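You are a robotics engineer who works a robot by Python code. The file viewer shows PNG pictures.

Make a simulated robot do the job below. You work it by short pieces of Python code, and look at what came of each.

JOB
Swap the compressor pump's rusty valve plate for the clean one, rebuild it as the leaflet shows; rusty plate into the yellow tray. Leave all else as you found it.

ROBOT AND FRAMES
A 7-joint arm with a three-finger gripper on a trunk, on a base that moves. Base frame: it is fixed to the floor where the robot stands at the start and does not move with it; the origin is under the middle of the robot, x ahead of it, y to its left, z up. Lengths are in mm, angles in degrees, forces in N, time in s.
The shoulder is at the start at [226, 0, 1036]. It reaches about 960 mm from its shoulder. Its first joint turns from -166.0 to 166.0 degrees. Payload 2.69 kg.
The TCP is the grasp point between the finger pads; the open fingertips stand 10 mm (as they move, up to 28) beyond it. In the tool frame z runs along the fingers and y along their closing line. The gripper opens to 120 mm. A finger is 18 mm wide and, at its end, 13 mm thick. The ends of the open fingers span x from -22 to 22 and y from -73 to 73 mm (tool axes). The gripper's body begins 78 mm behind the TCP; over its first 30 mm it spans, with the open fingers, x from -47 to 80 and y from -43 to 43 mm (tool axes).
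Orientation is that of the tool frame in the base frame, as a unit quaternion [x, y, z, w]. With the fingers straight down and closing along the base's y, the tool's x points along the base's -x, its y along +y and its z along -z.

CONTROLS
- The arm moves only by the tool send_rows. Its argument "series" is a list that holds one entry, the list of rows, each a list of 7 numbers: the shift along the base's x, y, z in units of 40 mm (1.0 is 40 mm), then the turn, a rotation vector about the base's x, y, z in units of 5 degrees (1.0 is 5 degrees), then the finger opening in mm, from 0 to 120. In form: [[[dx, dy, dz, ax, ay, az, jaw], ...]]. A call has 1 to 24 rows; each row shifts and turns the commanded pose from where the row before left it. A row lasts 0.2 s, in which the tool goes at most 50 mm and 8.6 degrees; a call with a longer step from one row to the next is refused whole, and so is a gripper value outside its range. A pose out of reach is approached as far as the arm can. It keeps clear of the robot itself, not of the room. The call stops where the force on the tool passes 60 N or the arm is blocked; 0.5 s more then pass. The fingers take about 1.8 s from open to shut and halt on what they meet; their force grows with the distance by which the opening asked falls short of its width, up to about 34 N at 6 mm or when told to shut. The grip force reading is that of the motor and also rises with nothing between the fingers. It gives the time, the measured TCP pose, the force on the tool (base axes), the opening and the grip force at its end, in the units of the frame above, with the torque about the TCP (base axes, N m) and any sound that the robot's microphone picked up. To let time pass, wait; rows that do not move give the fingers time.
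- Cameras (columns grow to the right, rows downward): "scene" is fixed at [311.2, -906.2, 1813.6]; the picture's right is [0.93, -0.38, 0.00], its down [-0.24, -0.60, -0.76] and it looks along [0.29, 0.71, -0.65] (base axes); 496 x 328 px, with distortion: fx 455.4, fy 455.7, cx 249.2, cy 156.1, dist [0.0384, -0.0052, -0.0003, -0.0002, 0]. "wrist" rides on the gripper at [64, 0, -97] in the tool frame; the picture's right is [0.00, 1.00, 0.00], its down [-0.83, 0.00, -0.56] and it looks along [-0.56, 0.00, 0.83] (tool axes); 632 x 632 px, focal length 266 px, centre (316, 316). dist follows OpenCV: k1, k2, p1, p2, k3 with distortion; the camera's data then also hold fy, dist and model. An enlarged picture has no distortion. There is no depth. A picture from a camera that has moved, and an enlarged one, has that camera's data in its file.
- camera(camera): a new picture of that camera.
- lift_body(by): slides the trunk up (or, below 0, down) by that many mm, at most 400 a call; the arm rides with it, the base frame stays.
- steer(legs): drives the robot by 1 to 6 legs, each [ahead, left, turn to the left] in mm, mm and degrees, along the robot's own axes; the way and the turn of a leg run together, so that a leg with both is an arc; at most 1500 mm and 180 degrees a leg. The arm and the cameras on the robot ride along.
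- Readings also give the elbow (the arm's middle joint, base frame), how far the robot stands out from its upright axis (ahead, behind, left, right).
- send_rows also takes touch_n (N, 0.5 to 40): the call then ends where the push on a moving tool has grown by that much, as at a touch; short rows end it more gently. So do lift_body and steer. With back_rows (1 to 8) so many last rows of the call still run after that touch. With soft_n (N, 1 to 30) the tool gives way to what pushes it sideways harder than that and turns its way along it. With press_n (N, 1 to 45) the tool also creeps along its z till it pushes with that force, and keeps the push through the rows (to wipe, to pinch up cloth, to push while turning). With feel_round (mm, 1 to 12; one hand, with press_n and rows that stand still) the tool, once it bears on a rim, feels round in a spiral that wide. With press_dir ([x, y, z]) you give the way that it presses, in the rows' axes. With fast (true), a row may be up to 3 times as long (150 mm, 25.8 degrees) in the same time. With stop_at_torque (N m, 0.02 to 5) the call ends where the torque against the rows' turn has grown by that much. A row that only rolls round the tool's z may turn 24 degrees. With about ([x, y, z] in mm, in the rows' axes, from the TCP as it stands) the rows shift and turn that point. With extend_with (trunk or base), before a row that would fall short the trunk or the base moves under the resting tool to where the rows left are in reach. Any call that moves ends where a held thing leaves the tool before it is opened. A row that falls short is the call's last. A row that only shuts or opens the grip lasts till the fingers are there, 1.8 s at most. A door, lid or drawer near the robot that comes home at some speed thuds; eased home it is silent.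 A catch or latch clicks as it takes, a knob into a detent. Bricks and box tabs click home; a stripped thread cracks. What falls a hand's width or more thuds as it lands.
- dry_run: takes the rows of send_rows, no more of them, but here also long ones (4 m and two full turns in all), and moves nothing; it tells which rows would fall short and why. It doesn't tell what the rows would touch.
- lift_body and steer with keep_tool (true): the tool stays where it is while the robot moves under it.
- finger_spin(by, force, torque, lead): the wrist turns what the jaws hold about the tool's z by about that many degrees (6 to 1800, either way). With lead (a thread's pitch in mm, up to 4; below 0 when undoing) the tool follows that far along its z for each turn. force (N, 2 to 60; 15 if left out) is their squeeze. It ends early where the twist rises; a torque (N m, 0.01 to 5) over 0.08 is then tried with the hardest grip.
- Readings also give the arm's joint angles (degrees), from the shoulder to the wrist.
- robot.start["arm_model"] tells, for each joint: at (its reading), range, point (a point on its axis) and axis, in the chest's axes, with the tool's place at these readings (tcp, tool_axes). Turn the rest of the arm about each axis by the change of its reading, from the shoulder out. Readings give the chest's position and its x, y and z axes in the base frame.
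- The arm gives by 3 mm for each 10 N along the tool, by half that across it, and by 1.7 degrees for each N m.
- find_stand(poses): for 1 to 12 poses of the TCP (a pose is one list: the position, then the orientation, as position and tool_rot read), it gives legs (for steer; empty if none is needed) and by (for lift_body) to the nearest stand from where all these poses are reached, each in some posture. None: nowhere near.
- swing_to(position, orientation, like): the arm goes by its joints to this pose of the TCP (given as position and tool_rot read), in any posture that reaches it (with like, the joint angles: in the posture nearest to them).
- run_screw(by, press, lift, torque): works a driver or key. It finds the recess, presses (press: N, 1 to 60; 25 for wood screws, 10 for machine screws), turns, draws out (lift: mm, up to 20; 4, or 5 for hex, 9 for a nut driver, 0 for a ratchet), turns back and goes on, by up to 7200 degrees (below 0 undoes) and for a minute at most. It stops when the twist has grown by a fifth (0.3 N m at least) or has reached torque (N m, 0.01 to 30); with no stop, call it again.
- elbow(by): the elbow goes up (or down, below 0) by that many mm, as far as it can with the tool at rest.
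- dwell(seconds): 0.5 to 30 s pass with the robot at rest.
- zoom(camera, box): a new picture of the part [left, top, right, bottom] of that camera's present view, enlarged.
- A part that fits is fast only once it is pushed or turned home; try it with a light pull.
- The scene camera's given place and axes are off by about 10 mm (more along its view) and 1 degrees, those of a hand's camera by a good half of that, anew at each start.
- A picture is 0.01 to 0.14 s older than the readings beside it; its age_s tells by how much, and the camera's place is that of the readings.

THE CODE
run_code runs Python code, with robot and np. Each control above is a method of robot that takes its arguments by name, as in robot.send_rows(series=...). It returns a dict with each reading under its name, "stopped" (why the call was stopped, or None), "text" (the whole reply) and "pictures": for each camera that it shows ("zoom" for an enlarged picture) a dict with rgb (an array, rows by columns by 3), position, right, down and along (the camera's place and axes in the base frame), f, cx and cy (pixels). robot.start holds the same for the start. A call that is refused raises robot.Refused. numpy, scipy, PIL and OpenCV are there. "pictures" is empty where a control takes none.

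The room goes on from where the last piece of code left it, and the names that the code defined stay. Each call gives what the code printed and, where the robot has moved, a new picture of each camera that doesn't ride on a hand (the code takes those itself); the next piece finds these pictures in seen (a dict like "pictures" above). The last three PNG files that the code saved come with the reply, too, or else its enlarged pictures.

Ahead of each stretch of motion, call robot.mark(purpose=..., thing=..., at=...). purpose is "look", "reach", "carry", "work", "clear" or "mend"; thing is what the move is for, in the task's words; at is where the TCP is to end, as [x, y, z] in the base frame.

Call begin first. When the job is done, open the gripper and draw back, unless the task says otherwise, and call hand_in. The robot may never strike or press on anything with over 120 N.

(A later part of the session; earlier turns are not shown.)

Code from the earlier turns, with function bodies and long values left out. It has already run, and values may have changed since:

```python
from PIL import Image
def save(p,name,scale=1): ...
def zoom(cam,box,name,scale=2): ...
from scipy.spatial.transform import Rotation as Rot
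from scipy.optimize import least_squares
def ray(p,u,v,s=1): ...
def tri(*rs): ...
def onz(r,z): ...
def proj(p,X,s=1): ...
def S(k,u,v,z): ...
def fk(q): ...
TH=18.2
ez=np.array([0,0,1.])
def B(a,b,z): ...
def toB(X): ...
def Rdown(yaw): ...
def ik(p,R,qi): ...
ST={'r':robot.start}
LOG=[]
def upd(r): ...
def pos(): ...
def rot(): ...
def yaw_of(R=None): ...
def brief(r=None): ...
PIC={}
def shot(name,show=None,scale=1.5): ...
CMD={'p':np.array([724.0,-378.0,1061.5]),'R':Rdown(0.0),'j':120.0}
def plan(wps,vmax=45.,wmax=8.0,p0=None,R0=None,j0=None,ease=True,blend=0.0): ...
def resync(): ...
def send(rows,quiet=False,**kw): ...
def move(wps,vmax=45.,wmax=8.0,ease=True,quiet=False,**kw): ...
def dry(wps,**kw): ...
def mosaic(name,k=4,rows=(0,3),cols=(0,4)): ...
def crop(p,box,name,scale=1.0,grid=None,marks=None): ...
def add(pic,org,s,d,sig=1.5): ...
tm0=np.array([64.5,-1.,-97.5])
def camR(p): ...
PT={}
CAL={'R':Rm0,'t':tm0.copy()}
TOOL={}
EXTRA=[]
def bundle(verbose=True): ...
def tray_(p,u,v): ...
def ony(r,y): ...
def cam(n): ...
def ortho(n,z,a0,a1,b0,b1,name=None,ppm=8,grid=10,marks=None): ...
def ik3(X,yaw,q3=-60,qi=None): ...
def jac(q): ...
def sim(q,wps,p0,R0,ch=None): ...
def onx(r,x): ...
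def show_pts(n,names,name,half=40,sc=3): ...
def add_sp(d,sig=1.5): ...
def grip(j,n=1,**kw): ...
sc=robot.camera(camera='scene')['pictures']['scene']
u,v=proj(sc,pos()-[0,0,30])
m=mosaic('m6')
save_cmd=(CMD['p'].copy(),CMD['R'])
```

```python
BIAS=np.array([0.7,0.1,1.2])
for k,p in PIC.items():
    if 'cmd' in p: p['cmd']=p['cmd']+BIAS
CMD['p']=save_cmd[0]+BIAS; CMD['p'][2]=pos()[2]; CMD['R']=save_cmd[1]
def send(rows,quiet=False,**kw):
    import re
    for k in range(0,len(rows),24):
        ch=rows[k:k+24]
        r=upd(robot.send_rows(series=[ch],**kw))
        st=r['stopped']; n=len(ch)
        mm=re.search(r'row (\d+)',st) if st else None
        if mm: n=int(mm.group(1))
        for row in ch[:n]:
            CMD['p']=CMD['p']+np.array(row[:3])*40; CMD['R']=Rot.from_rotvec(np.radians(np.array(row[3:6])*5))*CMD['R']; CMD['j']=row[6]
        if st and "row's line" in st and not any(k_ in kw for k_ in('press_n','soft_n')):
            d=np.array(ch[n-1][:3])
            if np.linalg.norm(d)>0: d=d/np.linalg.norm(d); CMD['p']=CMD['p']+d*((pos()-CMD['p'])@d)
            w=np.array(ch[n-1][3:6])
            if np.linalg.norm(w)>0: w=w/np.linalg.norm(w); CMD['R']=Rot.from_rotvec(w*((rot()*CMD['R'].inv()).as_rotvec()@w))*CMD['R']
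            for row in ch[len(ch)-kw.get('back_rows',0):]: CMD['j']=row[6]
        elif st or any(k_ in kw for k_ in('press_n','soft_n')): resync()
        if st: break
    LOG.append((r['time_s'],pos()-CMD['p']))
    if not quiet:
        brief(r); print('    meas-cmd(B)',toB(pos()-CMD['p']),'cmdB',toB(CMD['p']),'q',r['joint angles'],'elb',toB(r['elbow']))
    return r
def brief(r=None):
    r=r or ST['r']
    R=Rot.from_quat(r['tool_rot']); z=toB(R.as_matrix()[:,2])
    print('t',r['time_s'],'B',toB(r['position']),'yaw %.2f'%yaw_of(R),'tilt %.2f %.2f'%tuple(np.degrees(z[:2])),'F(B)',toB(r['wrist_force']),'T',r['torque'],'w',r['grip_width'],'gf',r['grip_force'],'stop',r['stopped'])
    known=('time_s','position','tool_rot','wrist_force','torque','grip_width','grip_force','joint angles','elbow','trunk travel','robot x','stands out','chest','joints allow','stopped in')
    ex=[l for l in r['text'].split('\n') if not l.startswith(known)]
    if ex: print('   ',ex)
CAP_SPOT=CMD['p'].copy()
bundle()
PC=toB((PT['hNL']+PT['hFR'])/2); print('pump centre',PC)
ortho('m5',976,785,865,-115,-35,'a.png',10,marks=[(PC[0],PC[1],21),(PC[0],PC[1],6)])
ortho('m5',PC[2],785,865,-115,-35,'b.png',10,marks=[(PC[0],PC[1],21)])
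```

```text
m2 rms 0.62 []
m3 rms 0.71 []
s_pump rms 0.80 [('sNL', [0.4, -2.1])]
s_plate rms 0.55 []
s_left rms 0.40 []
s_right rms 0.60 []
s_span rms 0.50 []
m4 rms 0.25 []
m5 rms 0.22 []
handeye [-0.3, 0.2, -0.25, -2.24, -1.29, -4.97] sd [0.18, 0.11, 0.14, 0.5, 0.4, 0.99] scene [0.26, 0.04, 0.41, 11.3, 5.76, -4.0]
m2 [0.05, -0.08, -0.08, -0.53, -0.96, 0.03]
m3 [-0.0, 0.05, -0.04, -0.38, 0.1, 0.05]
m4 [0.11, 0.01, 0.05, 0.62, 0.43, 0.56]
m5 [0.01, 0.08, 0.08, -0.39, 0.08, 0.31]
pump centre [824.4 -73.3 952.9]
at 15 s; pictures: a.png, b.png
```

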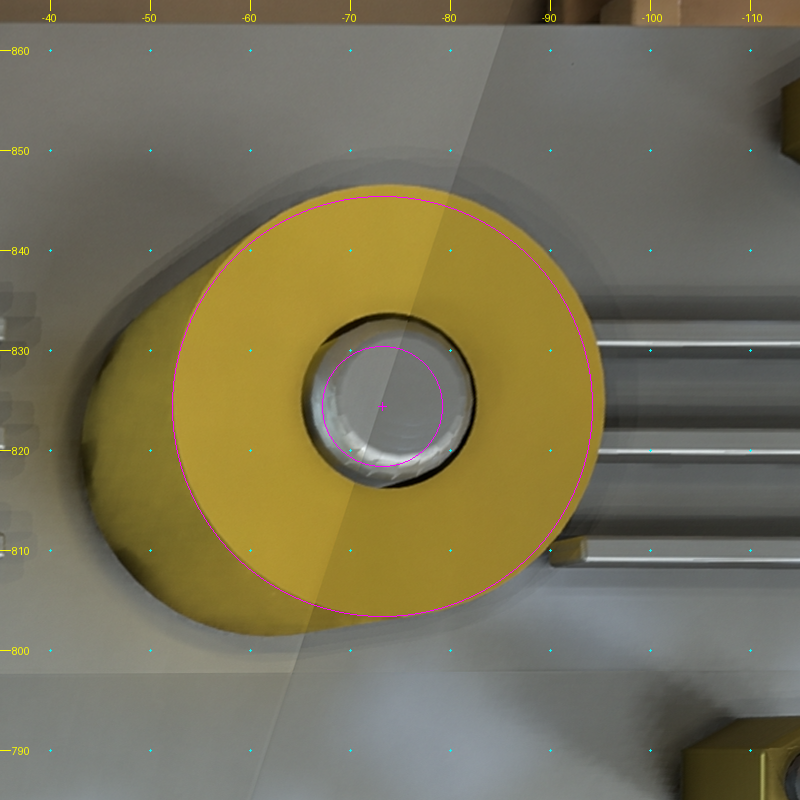

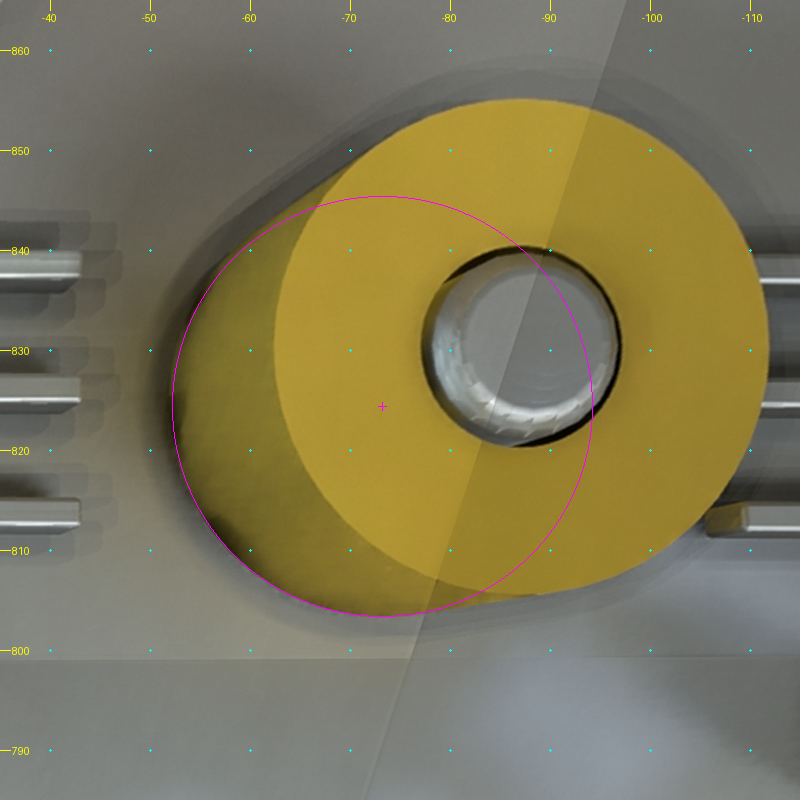

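```python
robot.mark(purpose='clear',thing='filter cap',at=list(B(912,125,880)))
grip(66,quiet=True)
robot.mark(purpose='reach',thing='filter element',at=list(B(824.6,-73.4,991)))
c=toB(CMD['p'])
move([(B(c[0],c[1],885),TH,66,30),(B(890,100,990),TH,64),(B(860,30,1028),TH,62),(B(824.6,-73.4,1028),TH,60),(B(824.6,-73.4,991),TH,60,20)])
m=mosaic('m7'); crop(m,(600,600,2000,1500),'a.png',0.9,100)
print(proj(cam('m7'),B(824.6,-73.4,977)))
```

```text
t 19.5 B [823.8 -71.6 989.3] yaw 18.19 tilt -0.02 -0.11 F(B) [-0.2 -0.6 -0.2] T [0.03, -0.01, 0.01] w 60.3 gf 0.1 stop None
    meas-cmd(B) [-0.8  1.8 -1.7] cmdB [824.6 -73.4 991. ] q [33.3, 105.1, -65.1, 125.4, 117.0, -100.5, 79.7] elb [ 731.3 -407.2 1142. ]
[1264.6 1166. ]
at 19 s; pictures: scene, a.png
```

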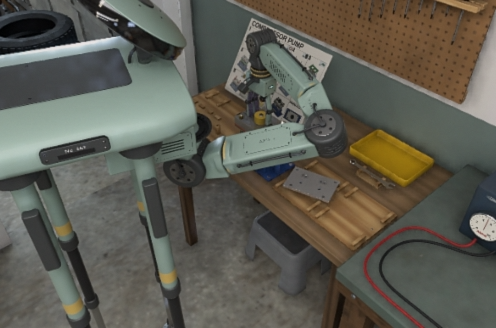

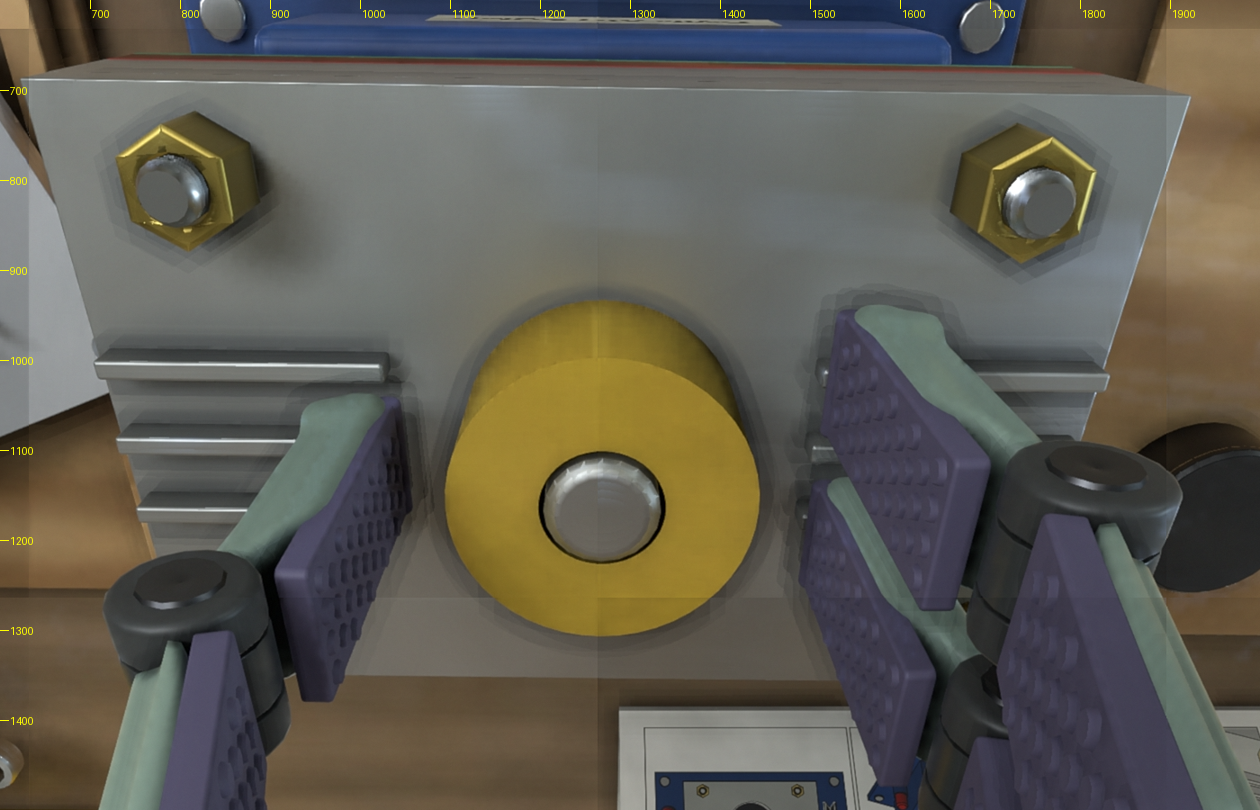

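```python
CMD['p']=CMD['p']+B(-0.3,1.6,-1.2)
move([(B(824.6,-73.4,991),TH,50)],ease=False,quiet=True)
grip(38)
robot.mark(purpose='carry',thing='filter element',at=list(B(848,125,843)))
r=move([(B(824.6,-73.4,1000),TH)],vmax=5,ease=False,touch_n=15)
if not r['stopped']:
    move([(B(824.6,-73.4,1032),TH,None,20),(B(835,30,1032),TH),(B(848,115,980),TH),(B(848,125,880),TH)])
    m=mosaic('m8'); crop(m,(0,0,2528,1896),'a.png',0.5,200)
```

```text
t 21.2 B [824.7 -72.8 991.2] yaw 18.19 tilt -0.02 -0.11 F(B) [-0.   0.3  0.4] T [-0.04, 0.0, 0.0] w 41.4 gf 13.2 stop None
    ['mean force: [0.13, 0.13, 0.13]']
    meas-cmd(B) [0.1 0.6 0.2] cmdB [824.6 -73.4 991. ] q [33.5, 105.1, -64.8, 125.3, 117.2, -100.7, 79.5] elb [ 730.4 -409.2 1142. ]
t 22.0 B [824.9 -73.6 999.6] yaw 18.30 tilt 0.10 -0.13 F(B) [-0.3  0.7 -1. ] T [-0.02, 0.02, -0.01] w 41.4 gf 13.1 stop None
    meas-cmd(B) [ 0.3 -0.2 -0.4] cmdB [ 824.6  -73.4 1000. ] q [33.5, 105.6, -63.9, 124.4, 118.0, -101.5, 79.1] elb [ 730.8 -410.6 1151.3]
t 24.4 B [848.8 127.2 880.1] yaw 18.30 tilt 0.21 -0.15 F(B) [0.3 0.1 0.5] T [0.03, -0.04, -0.01] w 41.4 gf 12.7 stop None
    meas-cmd(B) [0.8 2.2 0.1] cmdB [848. 125. 880.] q [-0.5, 102.6, -86.8, 111.2, 102.8, -88.5, 93.6] elb [ 837.8 -235.8 1117.8]
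at 24 s; pictures: scene, a.png
```

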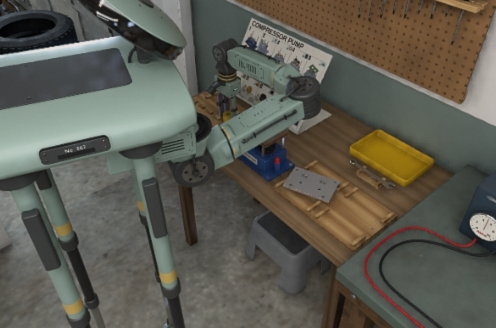

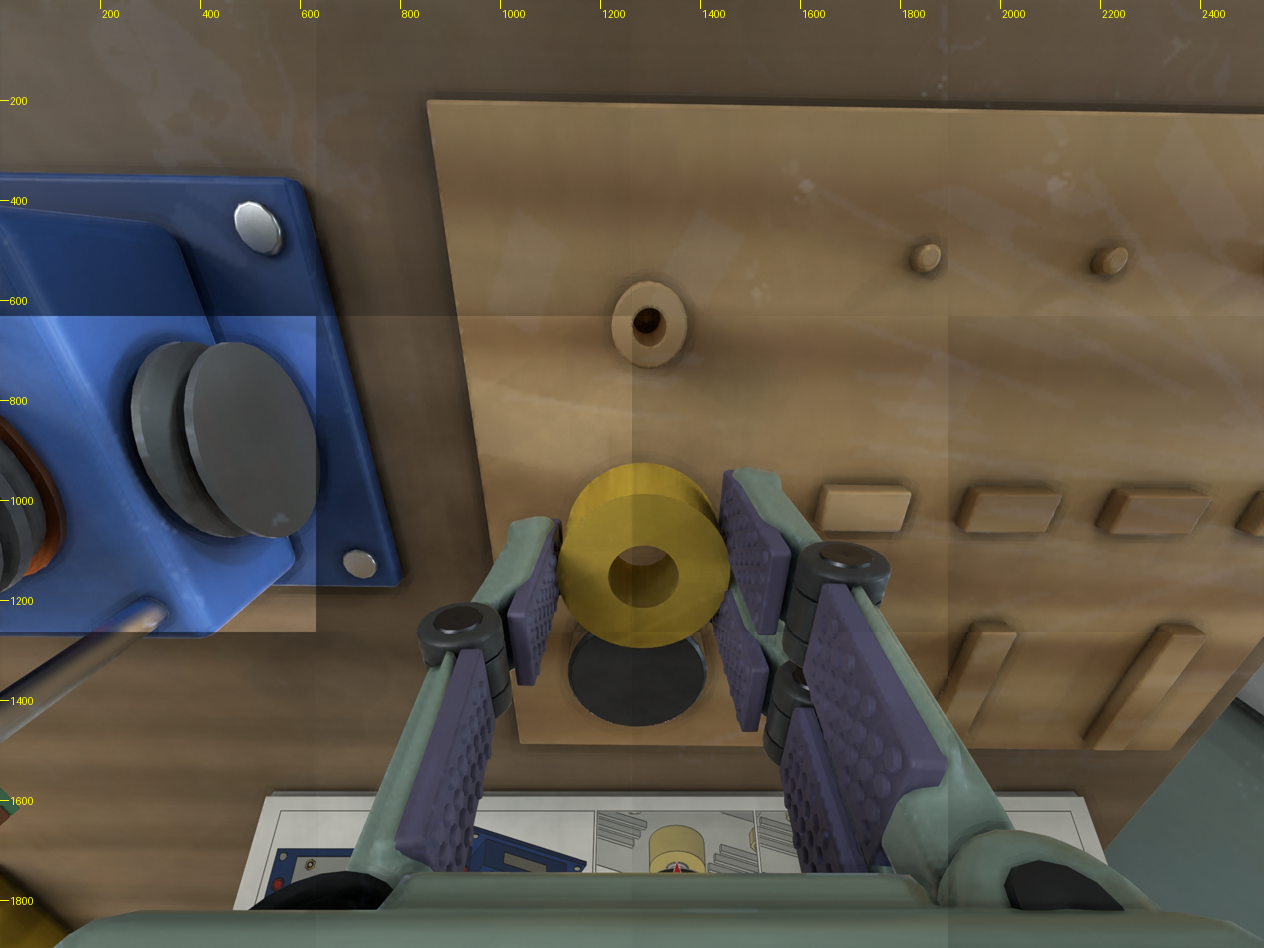

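```python
move([(B(848,125,847),TH)],vmax=25,quiet=True)
r=move([(B(848,125,837),TH)],vmax=2,ease=False,touch_n=2.5)
FIL_SPOT=CMD['p'].copy()
show_pts('m8',['boltNL','post','peg0','peg1','lbNR','blk0','blk1','blk2'],'a.png',half=60,sc=2)
ims=[]
for z in (965,953):
    row=[]
    for k in('sNR','sNL','sFR','sFL'):
        c=toB(PT[k]); ortho('m3',z,c[0]-12,c[0]+12,c[1]-12,c[1]+12,'t.png',13,5,marks=[(c[0],c[1],7.5),(c[0],c[1],4)]); row.append(np.array(Image.open('t.png'))[:310,:310])
    ims.append(np.hstack(row))
Image.fromarray(np.vstack(ims)).save('b.png')
import os; os.remove('t.png')
```

```text
t 26.5 B [849.  124.8 843.5] yaw 18.42 tilt 0.21 -0.15 F(B) [-0.3 -0.1  0.3] T [-0.03, 0.04, -0.01] w 41.4 gf 12.8 stop stopped in row 4: the force on the tool changed by as much as was asked; the commanded pose now lies on the row's line, as far along as the tool got
    meas-cmd(B) [ 1.  -0.2  0. ] cmdB [848.  125.  843.5] q [-0.5, 99.5, -90.1, 112.4, 98.7, -86.4, 94.3] elb [ 840.2 -238.2 1098.9]
at 27 s; pictures: scene, a.png, b.png
```

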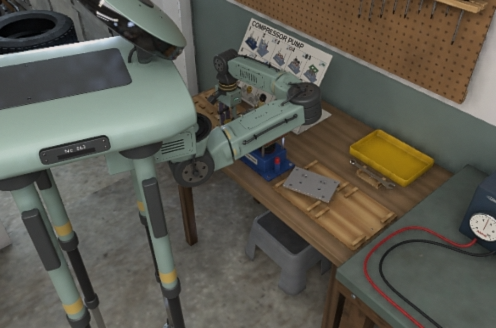

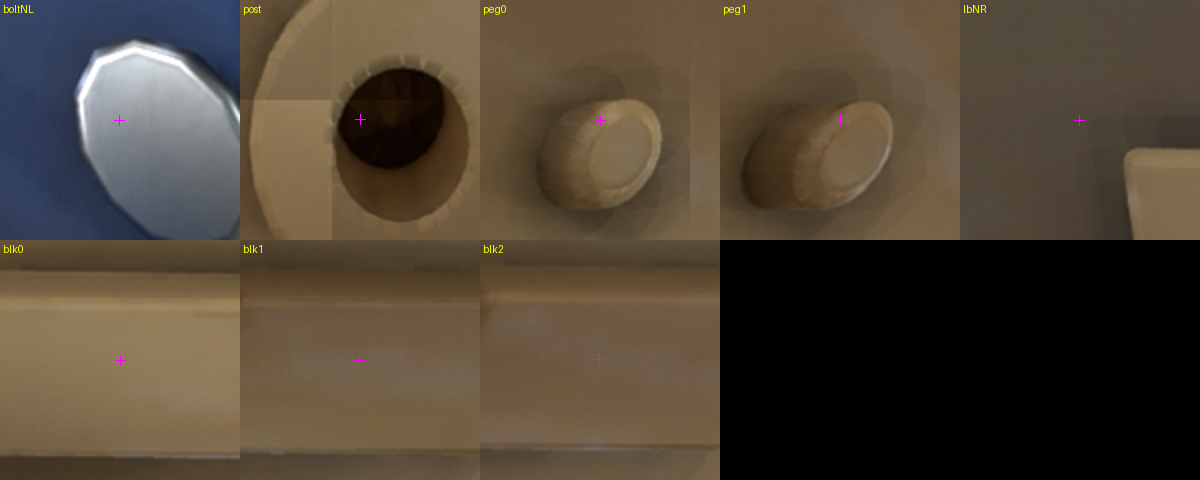

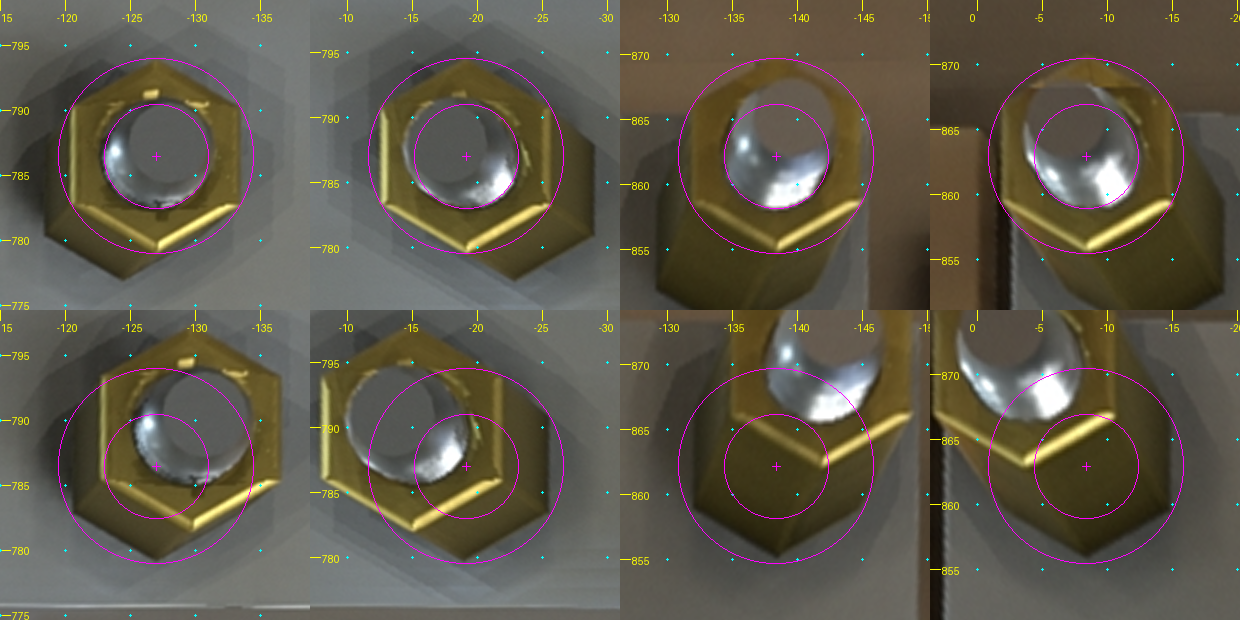

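```python
add_sp(dict(boltNL=(163,142),post=(402,144),peg0=(620,152),peg1=(854,151)),1.5)
bundle(False)
ims=[]
for z in (953,958):
    row=[]
    for n in('m5','m3','s_pump'):
        ortho(n,z,805,845,-50,0,'t.png',8,10); row.append(np.array(Image.open('t.png')))
    ims.append(np.hstack(row))
Image.fromarray(np.vstack(ims)).save('a.png'); os.remove('t.png')
for k in ('peg0','peg1','peg2','peg3','blk0','blk1','blk2','blk3','sNR','sNL','sFR','sFL','hNL','hNR','hFR'): print(k,toB(PT[k]))
ortho('m8',803.8,760,870,180,320,'b.png',8,10)
```

```text
peg0 [782.  203.3 808.8]
peg1 [782.2 253.5 808.8]
peg2 [782.5 304.  808.8]
peg3 [783.  354.  808.8]
blk0 [852.3 203.7 810.5]
blk1 [852.8 253.3 810.5]
blk2 [853.4 303.9 810.5]
blk3 [853.6 354.  810.5]
sNR [ 786.7 -126.9  968.5]
sNL [787.4 -18.8 968.5]
sFR [ 862.6 -138.5  968.5]
sFL [863.6  -8.  968.5]
hNL [776.7   3.1 952.3]
hNR [ 775.8 -148.6  952.3]
hFR [ 872.8 -149.4  952.3]
at 27 s; pictures: a.png, b.png
```

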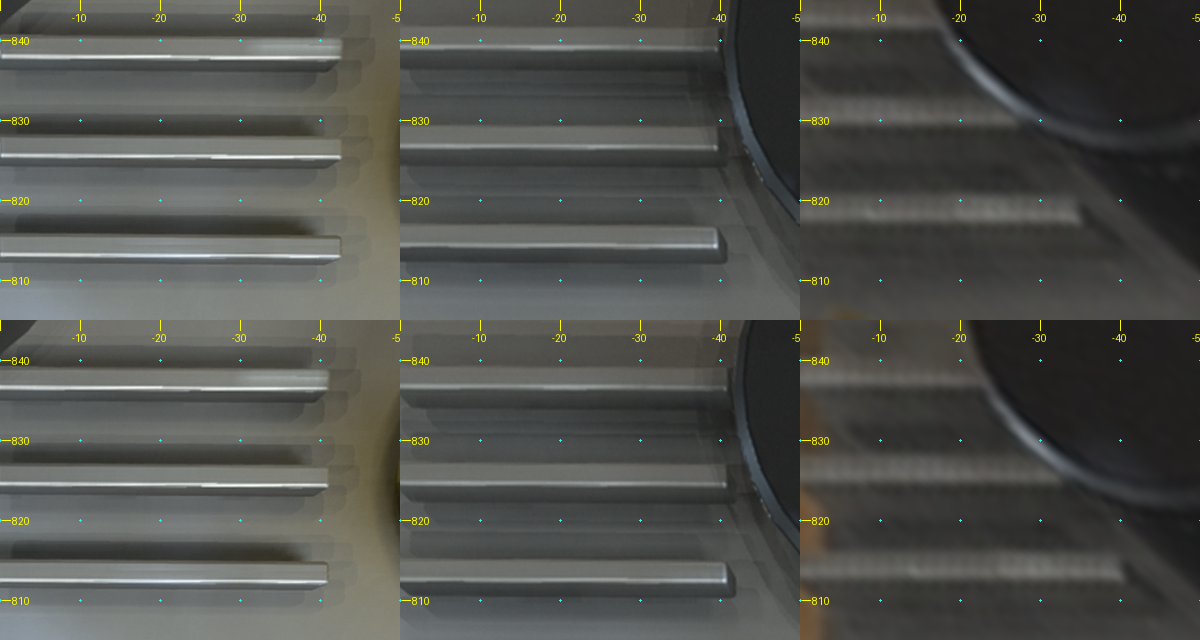

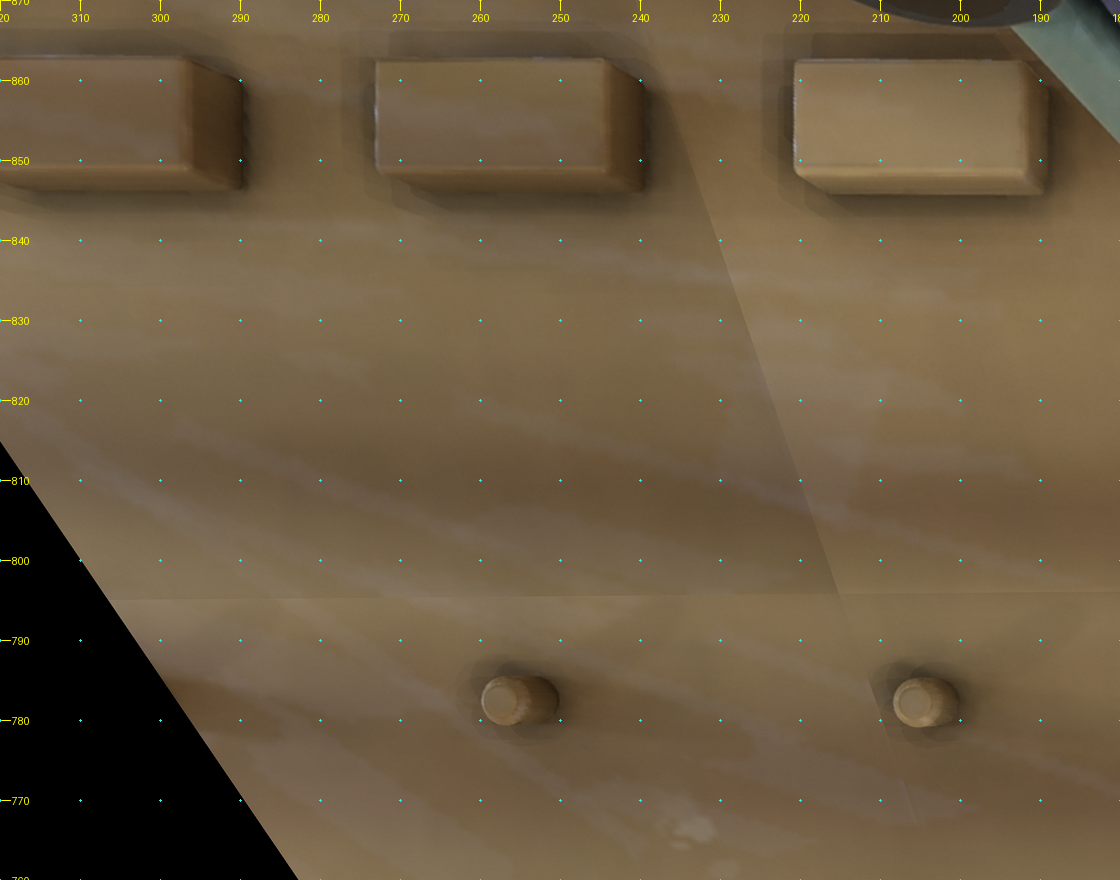

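```python
EXTRA[1:]=[lambda Rm,tm,X:(np.linalg.norm(X['peg3']-X['peg0'])-150)/0.5]
bundle()
for k in ('peg0','blk0','sNR','sNL','sFR','sFL','hNL','hNR','hFR','lbNR'): print(k,toB(PT[k]))
robot.mark(purpose='clear',thing='filter element',at=list(B(848,125,885)))
grip(58,quiet=True)
s=toB(PT['sNL'])
robot.mark(purpose='reach',thing='nut near left',at=list(B(s[0],s[1],983)))
move([(B(848,125,890),TH,58,30),(B(830,95,990),TH,40),(B(805,30,1020),TH,28),(B(s[0],s[1],1015),TH,26),(B(s[0],s[1],1002),TH,26,15)])
m=mosaic('m9'); crop(m,(600,600,2000,1500),'a.png',0.9,100)
show_pts('m9',['hNL','hNR','sNR','sNL','sFR','sFL','boltNL','boltNR','post','peg0','phNL','portL','portR'],'b.png')
```

```text
m2 rms 0.63 []
m3 rms 0.72 []
s_pump rms 0.80 [('sNL', [0.5, -2.1])]
s_plate rms 0.56 []
s_left rms 0.46 []
s_right rms 0.63 []
s_span rms 0.48 []
m4 rms 0.25 []
m5 rms 0.24 []
m8 rms 0.43 []
handeye [-0.33, 0.2, -0.21, -2.24, -1.29, -4.95] sd [0.16, 0.1, 0.12, 0.5, 0.4, 0.99] scene [0.28, 0.07, 0.43, 9.43, 3.47, -2.76]
m2 [0.01, -0.08, -0.1, -0.61, -1.19, -0.06]
m3 [0.02, 0.05, -0.07, -0.39, 0.17, 0.04]
m4 [0.13, -0.0, 0.02, 0.7, 0.56, 0.41]
m5 [0.06, 0.07, 0.04, -0.23, 0.38, 0.46]
m8 [-0.0, 0.11, 0.09, -0.25, -1.28, 0.03]
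peg0 [782.  203.2 808.9]
blk0 [852.3 203.6 810.5]
sNR [ 786.7 -126.9  968.5]
sNL [787.4 -18.9 968.5]
sFR [ 862.6 -138.5  968.5]
sFL [863.6  -8.1 968.5]
hNL [776.7   3.1 952.4]
hNR [ 775.8 -148.6  952.4]
hFR [ 872.8 -149.3  952.4]
lbNR [751.7  72.8 802.3]
t 29.8 B [ 788.1  -19.9 1002.2] yaw 18.42 tilt 0.11 -0.02 F(B) [ 0.6 -0.3 -0.6] T [-0.04, 0.02, -0.01] w 26.0 gf 0.0 stop None
    meas-cmd(B) [ 0.7 -1.1  0.2] cmdB [ 787.4  -18.9 1002. ] q [24.4, 105.3, -62.2, 127.2, 119.5, -101.5, 91.4] elb [ 765.5 -367.  1148.5]
at 30 s; pictures: scene, a.png, b.png
```

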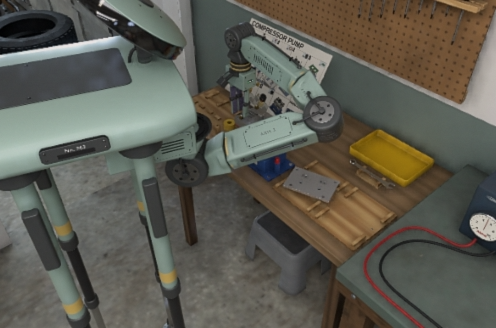

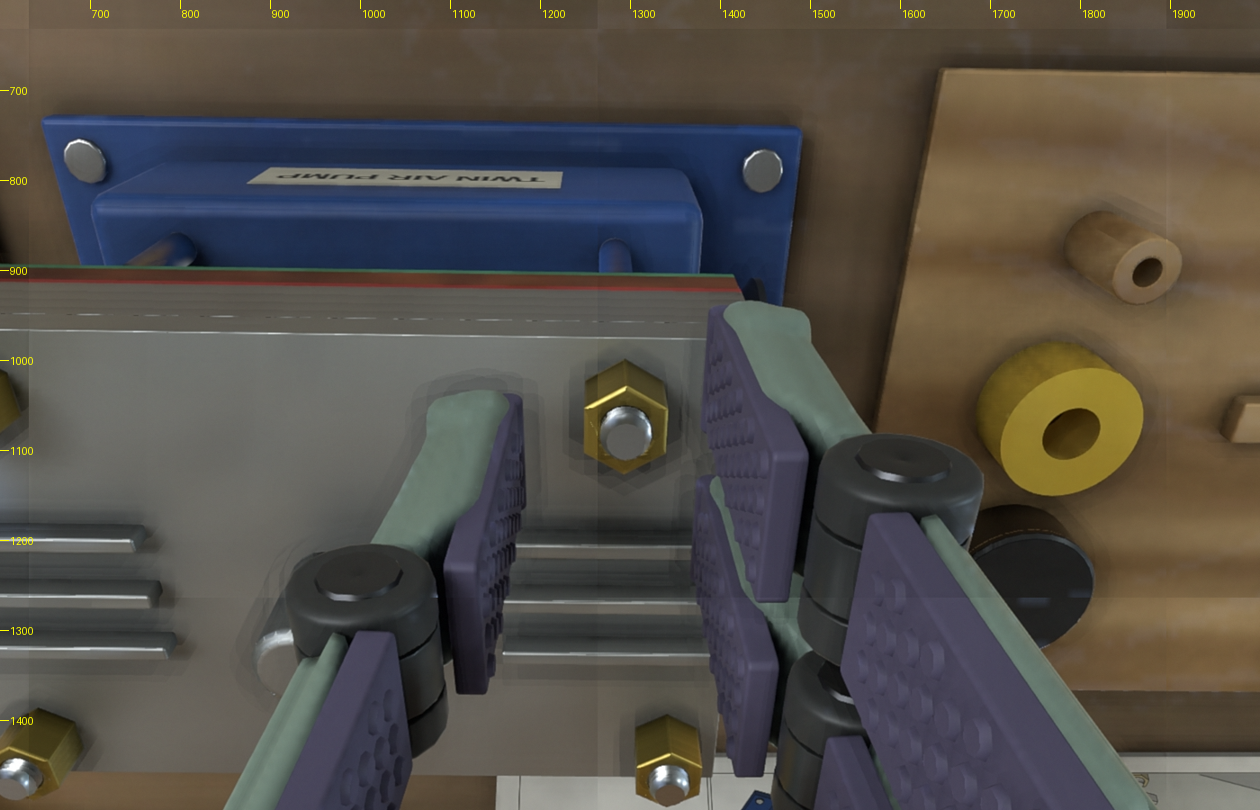

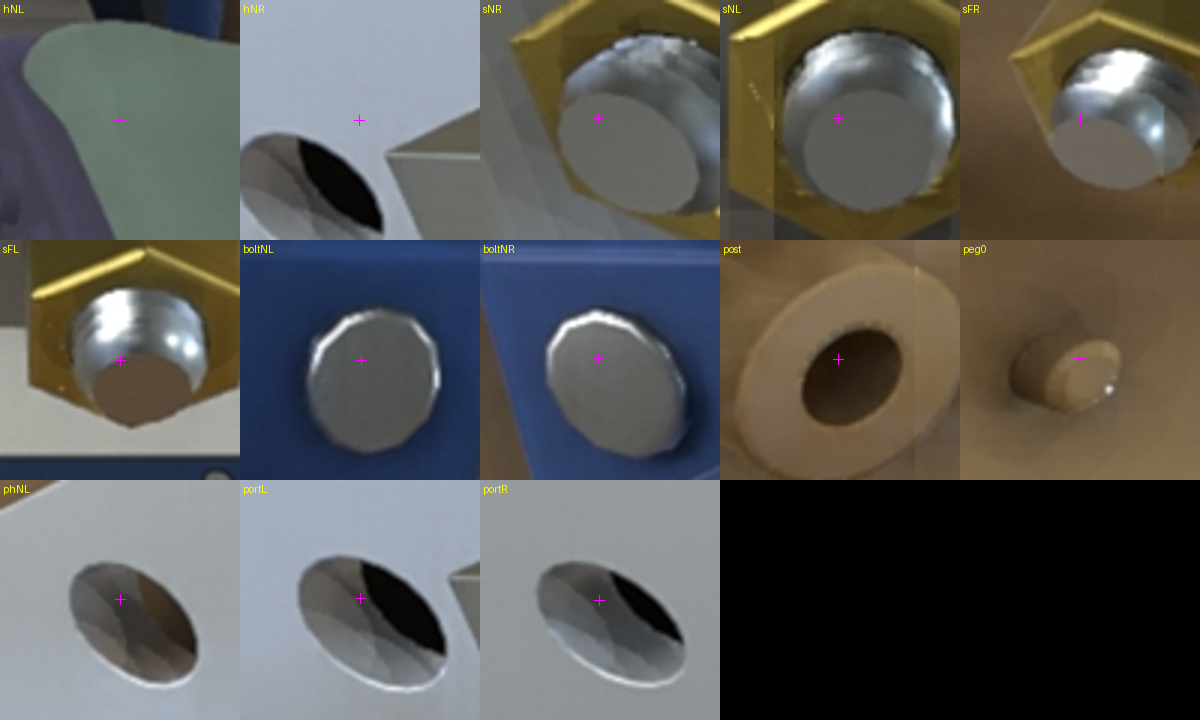

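```python
add_sp(dict(hNR=(385,155),sNR=(628,153),sNL=(868,149),sFR=(1106,153),sFL=(142,388),boltNL=(374,379),boltNR=(614,380),post=(852,377),peg0=(1090,372),phNL=(134,625),portL=(372,623),portR=(612,624)),1.0)
bundle()
from scipy import ndimage as ndi
from scipy.optimize import minimize
def find_contour(c,P3,N3,search=22,sg=1.0,cap=12.,center=(0,0)):
    uv=proj(c,P3); n=proj(c,P3+N3*0.05)-uv
    t=proj(c,P3+np.cross(ez,N3)*0.05)-uv; t/=np.linalg.norm(t,axis=1,keepdims=True); n=np.c_[t[:,1],-t[:,0]]
    uv=uv+center
    x0,y0=np.floor(uv.min(0)-search-8).astype(int); x1,y1=np.ceil(uv.max(0)+search+8).astype(int)
    H,W=c['rgb'].shape[:2]
    if x0<0 or y0<0 or x1>W or y1>H: return None
    im=c['rgb'][y0:y1,x0:x1].astype(float)
    gx=np.stack([ndi.gaussian_filter(im[...,k],sg,order=(0,1)) for k in range(3)]); gy=np.stack([ndi.gaussian_filter(im[...,k],sg,order=(1,0)) for k in range(3)])
    def sc(sh):
        sh=np.atleast_2d(sh); xx=uv[None,:,0]-x0-0.5+sh[:,0:1]; yy=uv[None,:,1]-y0-0.5+sh[:,1:2]; g=0
        for k in range(3): g=g+(ndi.map_coordinates(gx[k],[yy,xx],order=1)*n[:,0]+ndi.map_coordinates(gy[k],[yy,xx],order=1)*n[:,1])**2
        g=np.sqrt(g/3); return np.sqrt(cap*np.tanh(g/cap)).mean(1)
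    G=np.mgrid[-search:search+1,-search:search+1].reshape(2,-1).T.astype(float); s=sc(G); b=G[s.argmax()]
    G2=b+np.mgrid[-5:6,-5:6].reshape(2,-1).T*0.2; s2=sc(G2)
    return G2[s2.argmax()]+center,s2.max()
def circ(X,r,n=48):
    a=np.arange(n)*2*np.pi/n; N=np.c_[np.cos(a),np.sin(a),0*a]; return np.asarray(X)+r*N,N
def find_circle(c,X,r,**kw):
    o=find_contour(c,*circ(X,r),**kw)
    return None if o is None else (proj(c,X)+o[0],o[1],o[0])
for k,rs in [('sNL',np.arange(2.4,3.2,.1)),('boltNL',np.arange(4,5.6,.2)),('post',np.arange(3.4,4.6,.1)),('peg0',np.arange(1.6,3.3,.15)),('phNL',np.arange(4.2,5.2,.1)),('portL',np.arange(5,6.1,.1))]:
    for n in ('m9','m4','m8'):
        o=[(find_circle(cam(n),PT[k],r,search=3),r) for r in rs]
        if o[0][0] is None: continue
        b=max(o,key=lambda t:t[0][1]); print(k,n,'r %.2f'%b[1],'score %.2f'%b[0][1],b[0][2])
print('true tool',toB(TOOL['m9'][1]),yaw_of(TOOL['m9'][0]),'stud',toB(PT['sNL']))
```

```text
m2 rms 0.66 []
m3 rms 0.74 []
s_pump rms 0.81 [('sNL', [0.5, -2.2]), ('dip', [2.0, 0.5])]
s_plate rms 0.56 []
s_left rms 0.44 []
s_right rms 0.63 []
s_span rms 0.49 []
m4 rms 0.24 []
m5 rms 0.21 []
m8 rms 0.47 []
m9 rms 0.26 []
handeye [-0.22, 0.17, -0.14, -2.24, -1.29, -4.95] sd [0.15, 0.1, 0.11, 0.5, 0.4, 0.99] scene [0.23, 0.08, 0.52, 9.34, 4.67, -2.04]
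m2 [0.02, -0.09, -0.08, -0.75, -1.06, 0.0]
m3 [0.01, 0.03, -0.07, -0.32, 0.43, 0.2]
m4 [0.11, -0.01, 0.02, 0.69, 0.8, 0.52]
m5 [0.04, 0.05, 0.04, -0.06, 0.7, 0.49]
m8 [0.02, 0.11, 0.09, -0.18, -1.11, 0.03]
m9 [0.02, 0.09, -0.09, -0.58, -1.29, -0.63]
sNL m9 r 3.10 score 2.30 [2. 1.]
sNL m4 r 3.20 score 2.18 [ 0.6 -2.8]
boltNL m9 r 5.40 score 2.98 [1.2 1.4]
boltNL m4 r 5.40 score 2.89 [-1.   3.4]
boltNL m8 r 5.20 score 3.06 [-0.2  2.2]
post m9 r 3.90 score 3.34 [0.  0.6]
post m4 r 3.90 score 3.36 [-1.2  0.2]
post m8 r 4.00 score 3.17 [0.2 0.6]
peg0 m9 r 3.10 score 2.52 [-2.6  1.6]
peg0 m4 r 2.80 score 2.50 [-3.4  1.6]
peg0 m8 r 2.95 score 2.62 [-3.2  2.2]
phNL m9 r 4.90 score 3.43 [ 0.  -0.6]
phNL m4 r 4.90 score 3.43 [ 0.  -0.4]
portL m9 r 6.00 score 3.40 [-0.2 -0.4]
portL m4 r 6.00 score 3.34 [-0.4 -0.6]
true tool [ 787.1  -21.  1001.6] 18.322352240716818 stud [787.3 -18.6 968.5]
at 30 s; pictures: none, as the robot has not moved
```

```python
def find_disc(c,X,r,search=22,center=(0,0)):
    """flat evenly lit disc: uniform inside, differing just outside"""
    uvs=[proj(c,circ(X,r*f,24)[0])+center for f in (0.3,0.6,0.88,1.14)]
    al=np.vstack(uvs); x0,y0=np.floor(al.min(0)-search-6).astype(int); x1,y1=np.ceil(al.max(0)+search+6).astype(int)
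    H,W=c['rgb'].shape[:2]
    if x0<0 or y0<0 or x1>W or y1>H: return None
    im=[ndi.gaussian_filter(c['rgb'][y0:y1,x0:x1,k].astype(float),0.8) for k in range(3)]
    def sc(sh):
        v=np.stack([ndi.map_coordinates(i_,[al[None,:,1]-y0-.5+sh[:,1:2],al[None,:,0]-x0-.5+sh[:,0:1]],order=1) for i_ in im],-1)
        mu=np.median(v[:,:48],1,keepdims=True); d=np.tanh(np.linalg.norm(v-mu,axis=-1)/14)
        return d[:,72:].mean(1)-d[:,48:72].mean(1)-d[:,:48].mean(1)
    G=np.mgrid[-search:search+1,-search:search+1].reshape(2,-1).T.astype(float); s=sc(G); b=G[s.argmax()]
    G2=b+np.mgrid[-8:9,-8:9].reshape(2,-1).T*0.25; s2=sc(G2); w=np.clip(s2-(s2.max()-0.04),0,None); sh=(G2*w[:,None]).sum(0)/w.sum()+center
    return proj(c,X)+sh,s2.max(),sh
for n in('m9','m4','m5','m3'):
    for k in('sNL','sNR','sFR','sFL'):
        o=find_disc(cam(n),PT[k],2.8)
        if o: print(n,k,'%.2f'%o[1],o[2])
def setcmd(tt):  # the true pose is tt: take it as the commanded one from here on
    CMD['p']=np.array(tt,float)
setcmd(TOOL['m9'][1])
s=toB(PT['sNL'])
move([(B(s[0],s[1],995),TH,24),(B(s[0],s[1],983),TH,22)],vmax=8,ease=False)
m=mosaic('m10'); crop(m,(1000,900,1600,1400),'a.png',2,50)
for k in('sNL','sNR','sFR','sFL'):
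    o=find_disc(cam('m10'),PT[k],2.8)
    if o: print(k,'%.2f'%o[1],o[2],o[0])
```

```text
m9 sNL 0.70 [1.1 0.1]
m9 sNR 0.59 [-0.2 -0.5]
m9 sFR 0.71 [-0.7  0.6]
m9 sFL 0.75 [-0.5  0.7]
m4 sNL 0.75 [ 0.3 -1. ]
m4 sNR 0.64 [1.4 0.1]
m4 sFR 0.16 [-15.6 -23.7]
m4 sFL 0.15 [ 8.8 23.9]
m5 sNL 0.58 [-0.3  0.2]
m5 sNR 0.63 [-0.3 -0.7]
m5 sFR 0.71 [-0.1 -0. ]
m5 sFL 0.11 [  1.1 -20. ]
m3 sNL 0.79 [0.1 0.3]
m3 sNR 0.76 [-0.5  0.1]
m3 sFR 0.73 [-0.9  0.8]
m3 sFL 0.69 [-0.5  0.4]
t 30.8 B [786.9 -16.6 983.2] yaw 18.19 tilt -0.02 -0.11 F(B) [-0.3  1.3  0.6] T [0.01, 0.0, 0.03] w 22.0 gf 0.2 stop None
    meas-cmd(B) [-0.4  2.   0.2] cmdB [787.3 -18.6 983. ] q [23.9, 104.2, -64.5, 128.7, 117.3, -100.0, 92.1] elb [ 770.6 -370.3 1140.5]
sNL 0.63 [ 5.  -3.8] [1268.8 1151.4]
sNR 0.67 [ 2.8 -4.6] [ 393.7 1141.3]
sFR 0.65 [ 1.3 -3. ] [ 533.1 1555.9]
sFL 0.73 [ 1.8 -2.3] [1328.1 1563.8]
at 31 s; pictures: scene, a.png
```

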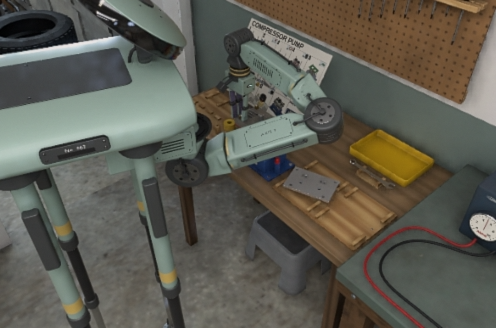

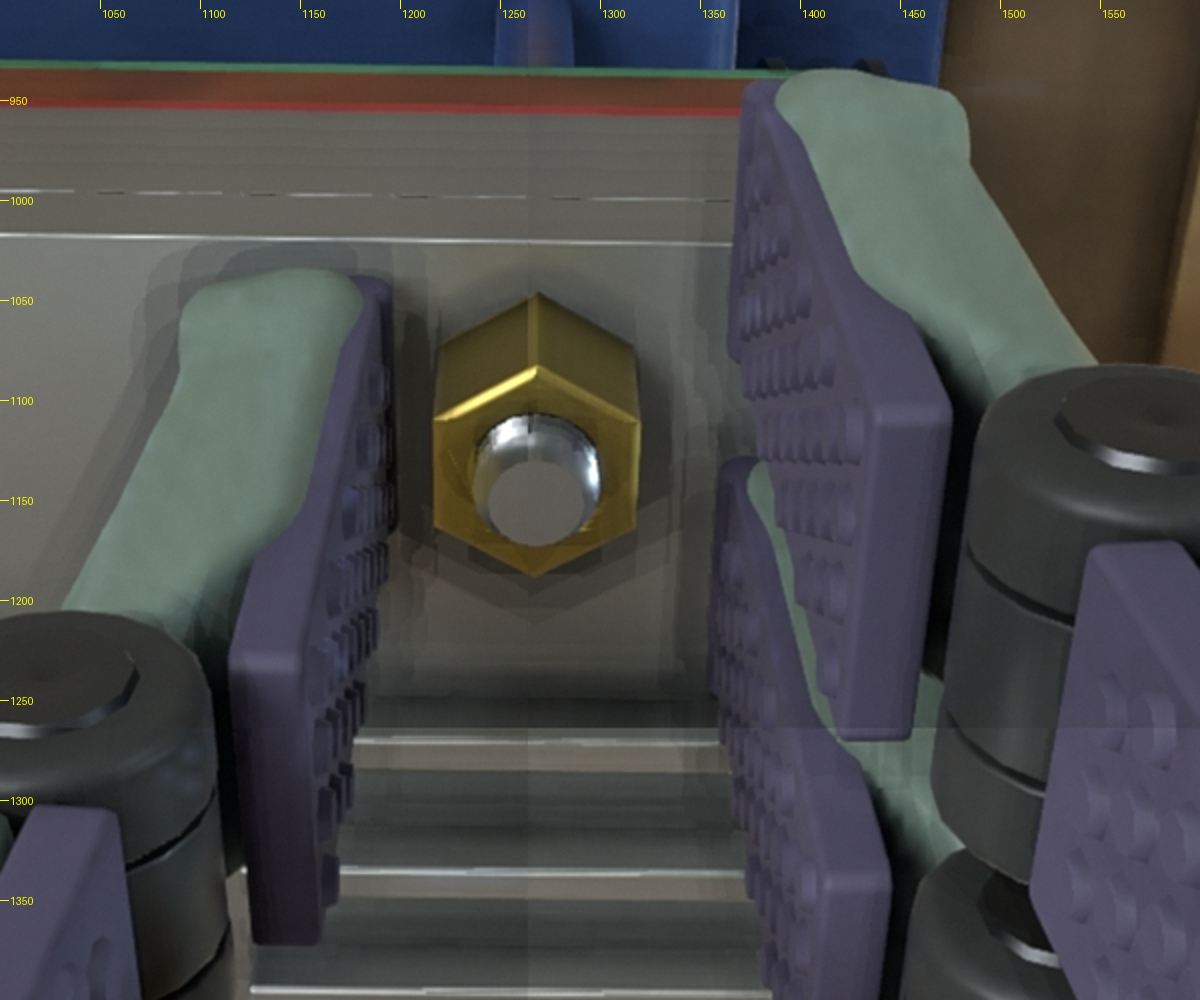

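```python
LM={'sNL':('disc',2.8),'sNR':('disc',2.8),'sFR':('disc',2.8),'sFL':('disc',2.8),'post':('circ',3.92)}
for k in('phNL','phNR','phFL','phFR'): LM[k]=('circ',4.9)
for k in('portL','portR'): LM[k]=('circ',6.0)
def solve_pose(n,obs):
    p=PIC[n]; X=np.array([PT[k] for k,_ in obs]); U=np.array([u for _,u in obs])
    def un(x): return Rot.from_rotvec(np.radians(x[:3]))*p['R'],p['tcp']+x[3:]
    def err(x):
        Rt,tt=un(x); q=(Rt*CAL['R']).inv().apply(X-(tt+Rt.apply(CAL['t'])))
        return q[:,:2]/q[:,2:]*p['f']+[p['cx'],p['cy']]-U
    def f(x):
        Rt,tt=un(x); return np.r_[err(x).ravel()/1.0,x[:3]/0.12,x[3:]/0.7,(tt+Rt.apply(tm0)-p['position'])/0.8]
    s=least_squares(f,np.zeros(6),loss='cauchy',f_scale=2.0); TOOL[n]=un(s.x); return err(s.x)
def loc(n,keys=None,keep=False,verbose=True):
    TOOL.pop(n,None); obs=[]
    for k in keys or LM:
        kind,r_=LM[k]; c=cam(n)
        if (PT[k]-c['position'])@c['along']<20: continue
        o=(find_disc if kind=='disc' else find_circle)(c,PT[k],r_,search=26)
        if o and o[1]>(0.45 if kind=='disc' else 2.9): obs.append((k,o[0]))
    if not obs: print('no landmarks'); return None
    e=solve_pose(n,obs); Rt,tt=TOOL[n]
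    if keep:
        for (k,u),ee in zip(obs,e):
            if np.abs(ee).max()<8: add(n,(0,0),1,{k:tuple(u)},1.0)
    if verbose: print(n,'true',np.round(toB(tt),2).tolist(),'yaw %.2f'%yaw_of(Rt),'true-cmd',np.round(toB(tt-PIC[n]['cmd']),2).tolist(),'true-meas',toB(tt-PIC[n]['tcp']),{k:np.round(ee,1).tolist() for (k,_),ee in zip(obs,e)})
    return tt
tt=loc('m10',keep=True)
setcmd(tt+B(0,0.2,0))
robot.mark(purpose='work',thing='nut near left',at=list(B(s[0],s[1],983)))
move([(B(s[0],s[1],983),TH,17)],ease=False,quiet=True)
grip(0)
m=mosaic('m11'); loc('m11'); crop(m,(1000,900,1600,1400),'a.png',1.5,50)
r=move([(CMD['p'],TH+20)],wmax=4,ease=False,stop_at_torque=0.5)
m=mosaic('m12'); crop(m,(1000,900,1600,1400),'b.png',1.5,50)
```

```text
m10 true [787.2, -17.11, 983.42] yaw 18.31 true-cmd [-0.09, 1.48, 0.42] true-meas [ 0.3 -0.5  0.2] {'sNL': [-0.9, 0.6], 'sNR': [0.2, -0.1], 'sFR': [0.2, -0.5], 'sFL': [0.3, -0.3], 'post': [0.7, 0.0], 'phNL': [-0.1, 0.0], 'phFR': [-0.3, 0.4], 'portR': [-0.1, 0.2]}
t 32.4 B [786.9 -19.9 983.3] yaw 18.06 tilt 0.11 -0.02 F(B) [-0.2 -0.   0.5] T [-0.03, 0.03, 0.02] w 11.8 gf 33.9 stop None
    ['mean force: [-0.18, 0.1, -0.1]']
    meas-cmd(B) [-0.4 -1.3  0.3] cmdB [787.3 -18.6 983. ] q [24.2, 104.1, -64.5, 128.8, 117.3, -100.1, 92.0] elb [ 768.6 -372.7 1138.8]
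m11 true [787.17, -19.31, 982.88] yaw 18.31 true-cmd [-0.12, -0.72, -0.12] true-meas [ 0.3  0.5 -0.4] {'sNL': [-0.1, 0.3], 'sNR': [-0.8, -0.0], 'sFR': [1.0, -0.5], 'sFL': [0.4, -0.4], 'post': [0.2, 0.2], 'phNL': [-0.1, 0.2], 'phFR': [-0.1, 0.2], 'portR': [-0.2, 0.2]}
t 34.6 B [788.8 -19.7 983. ] yaw 38.07 tilt -0.11 -0.00 F(B) [1.4 1.3 0.1] T [0.06, -0.04, -0.08] w 12.7 gf 33.2 stop None
    meas-cmd(B) [ 1.5 -1.1  0. ] cmdB [787.3 -18.6 983. ] q [24.5, 104.4, -64.4, 128.7, 117.5, -99.8, 71.8] elb [ 767.  -370.1 1142.7]
at 35 s; pictures: scene, a.png, b.png
```

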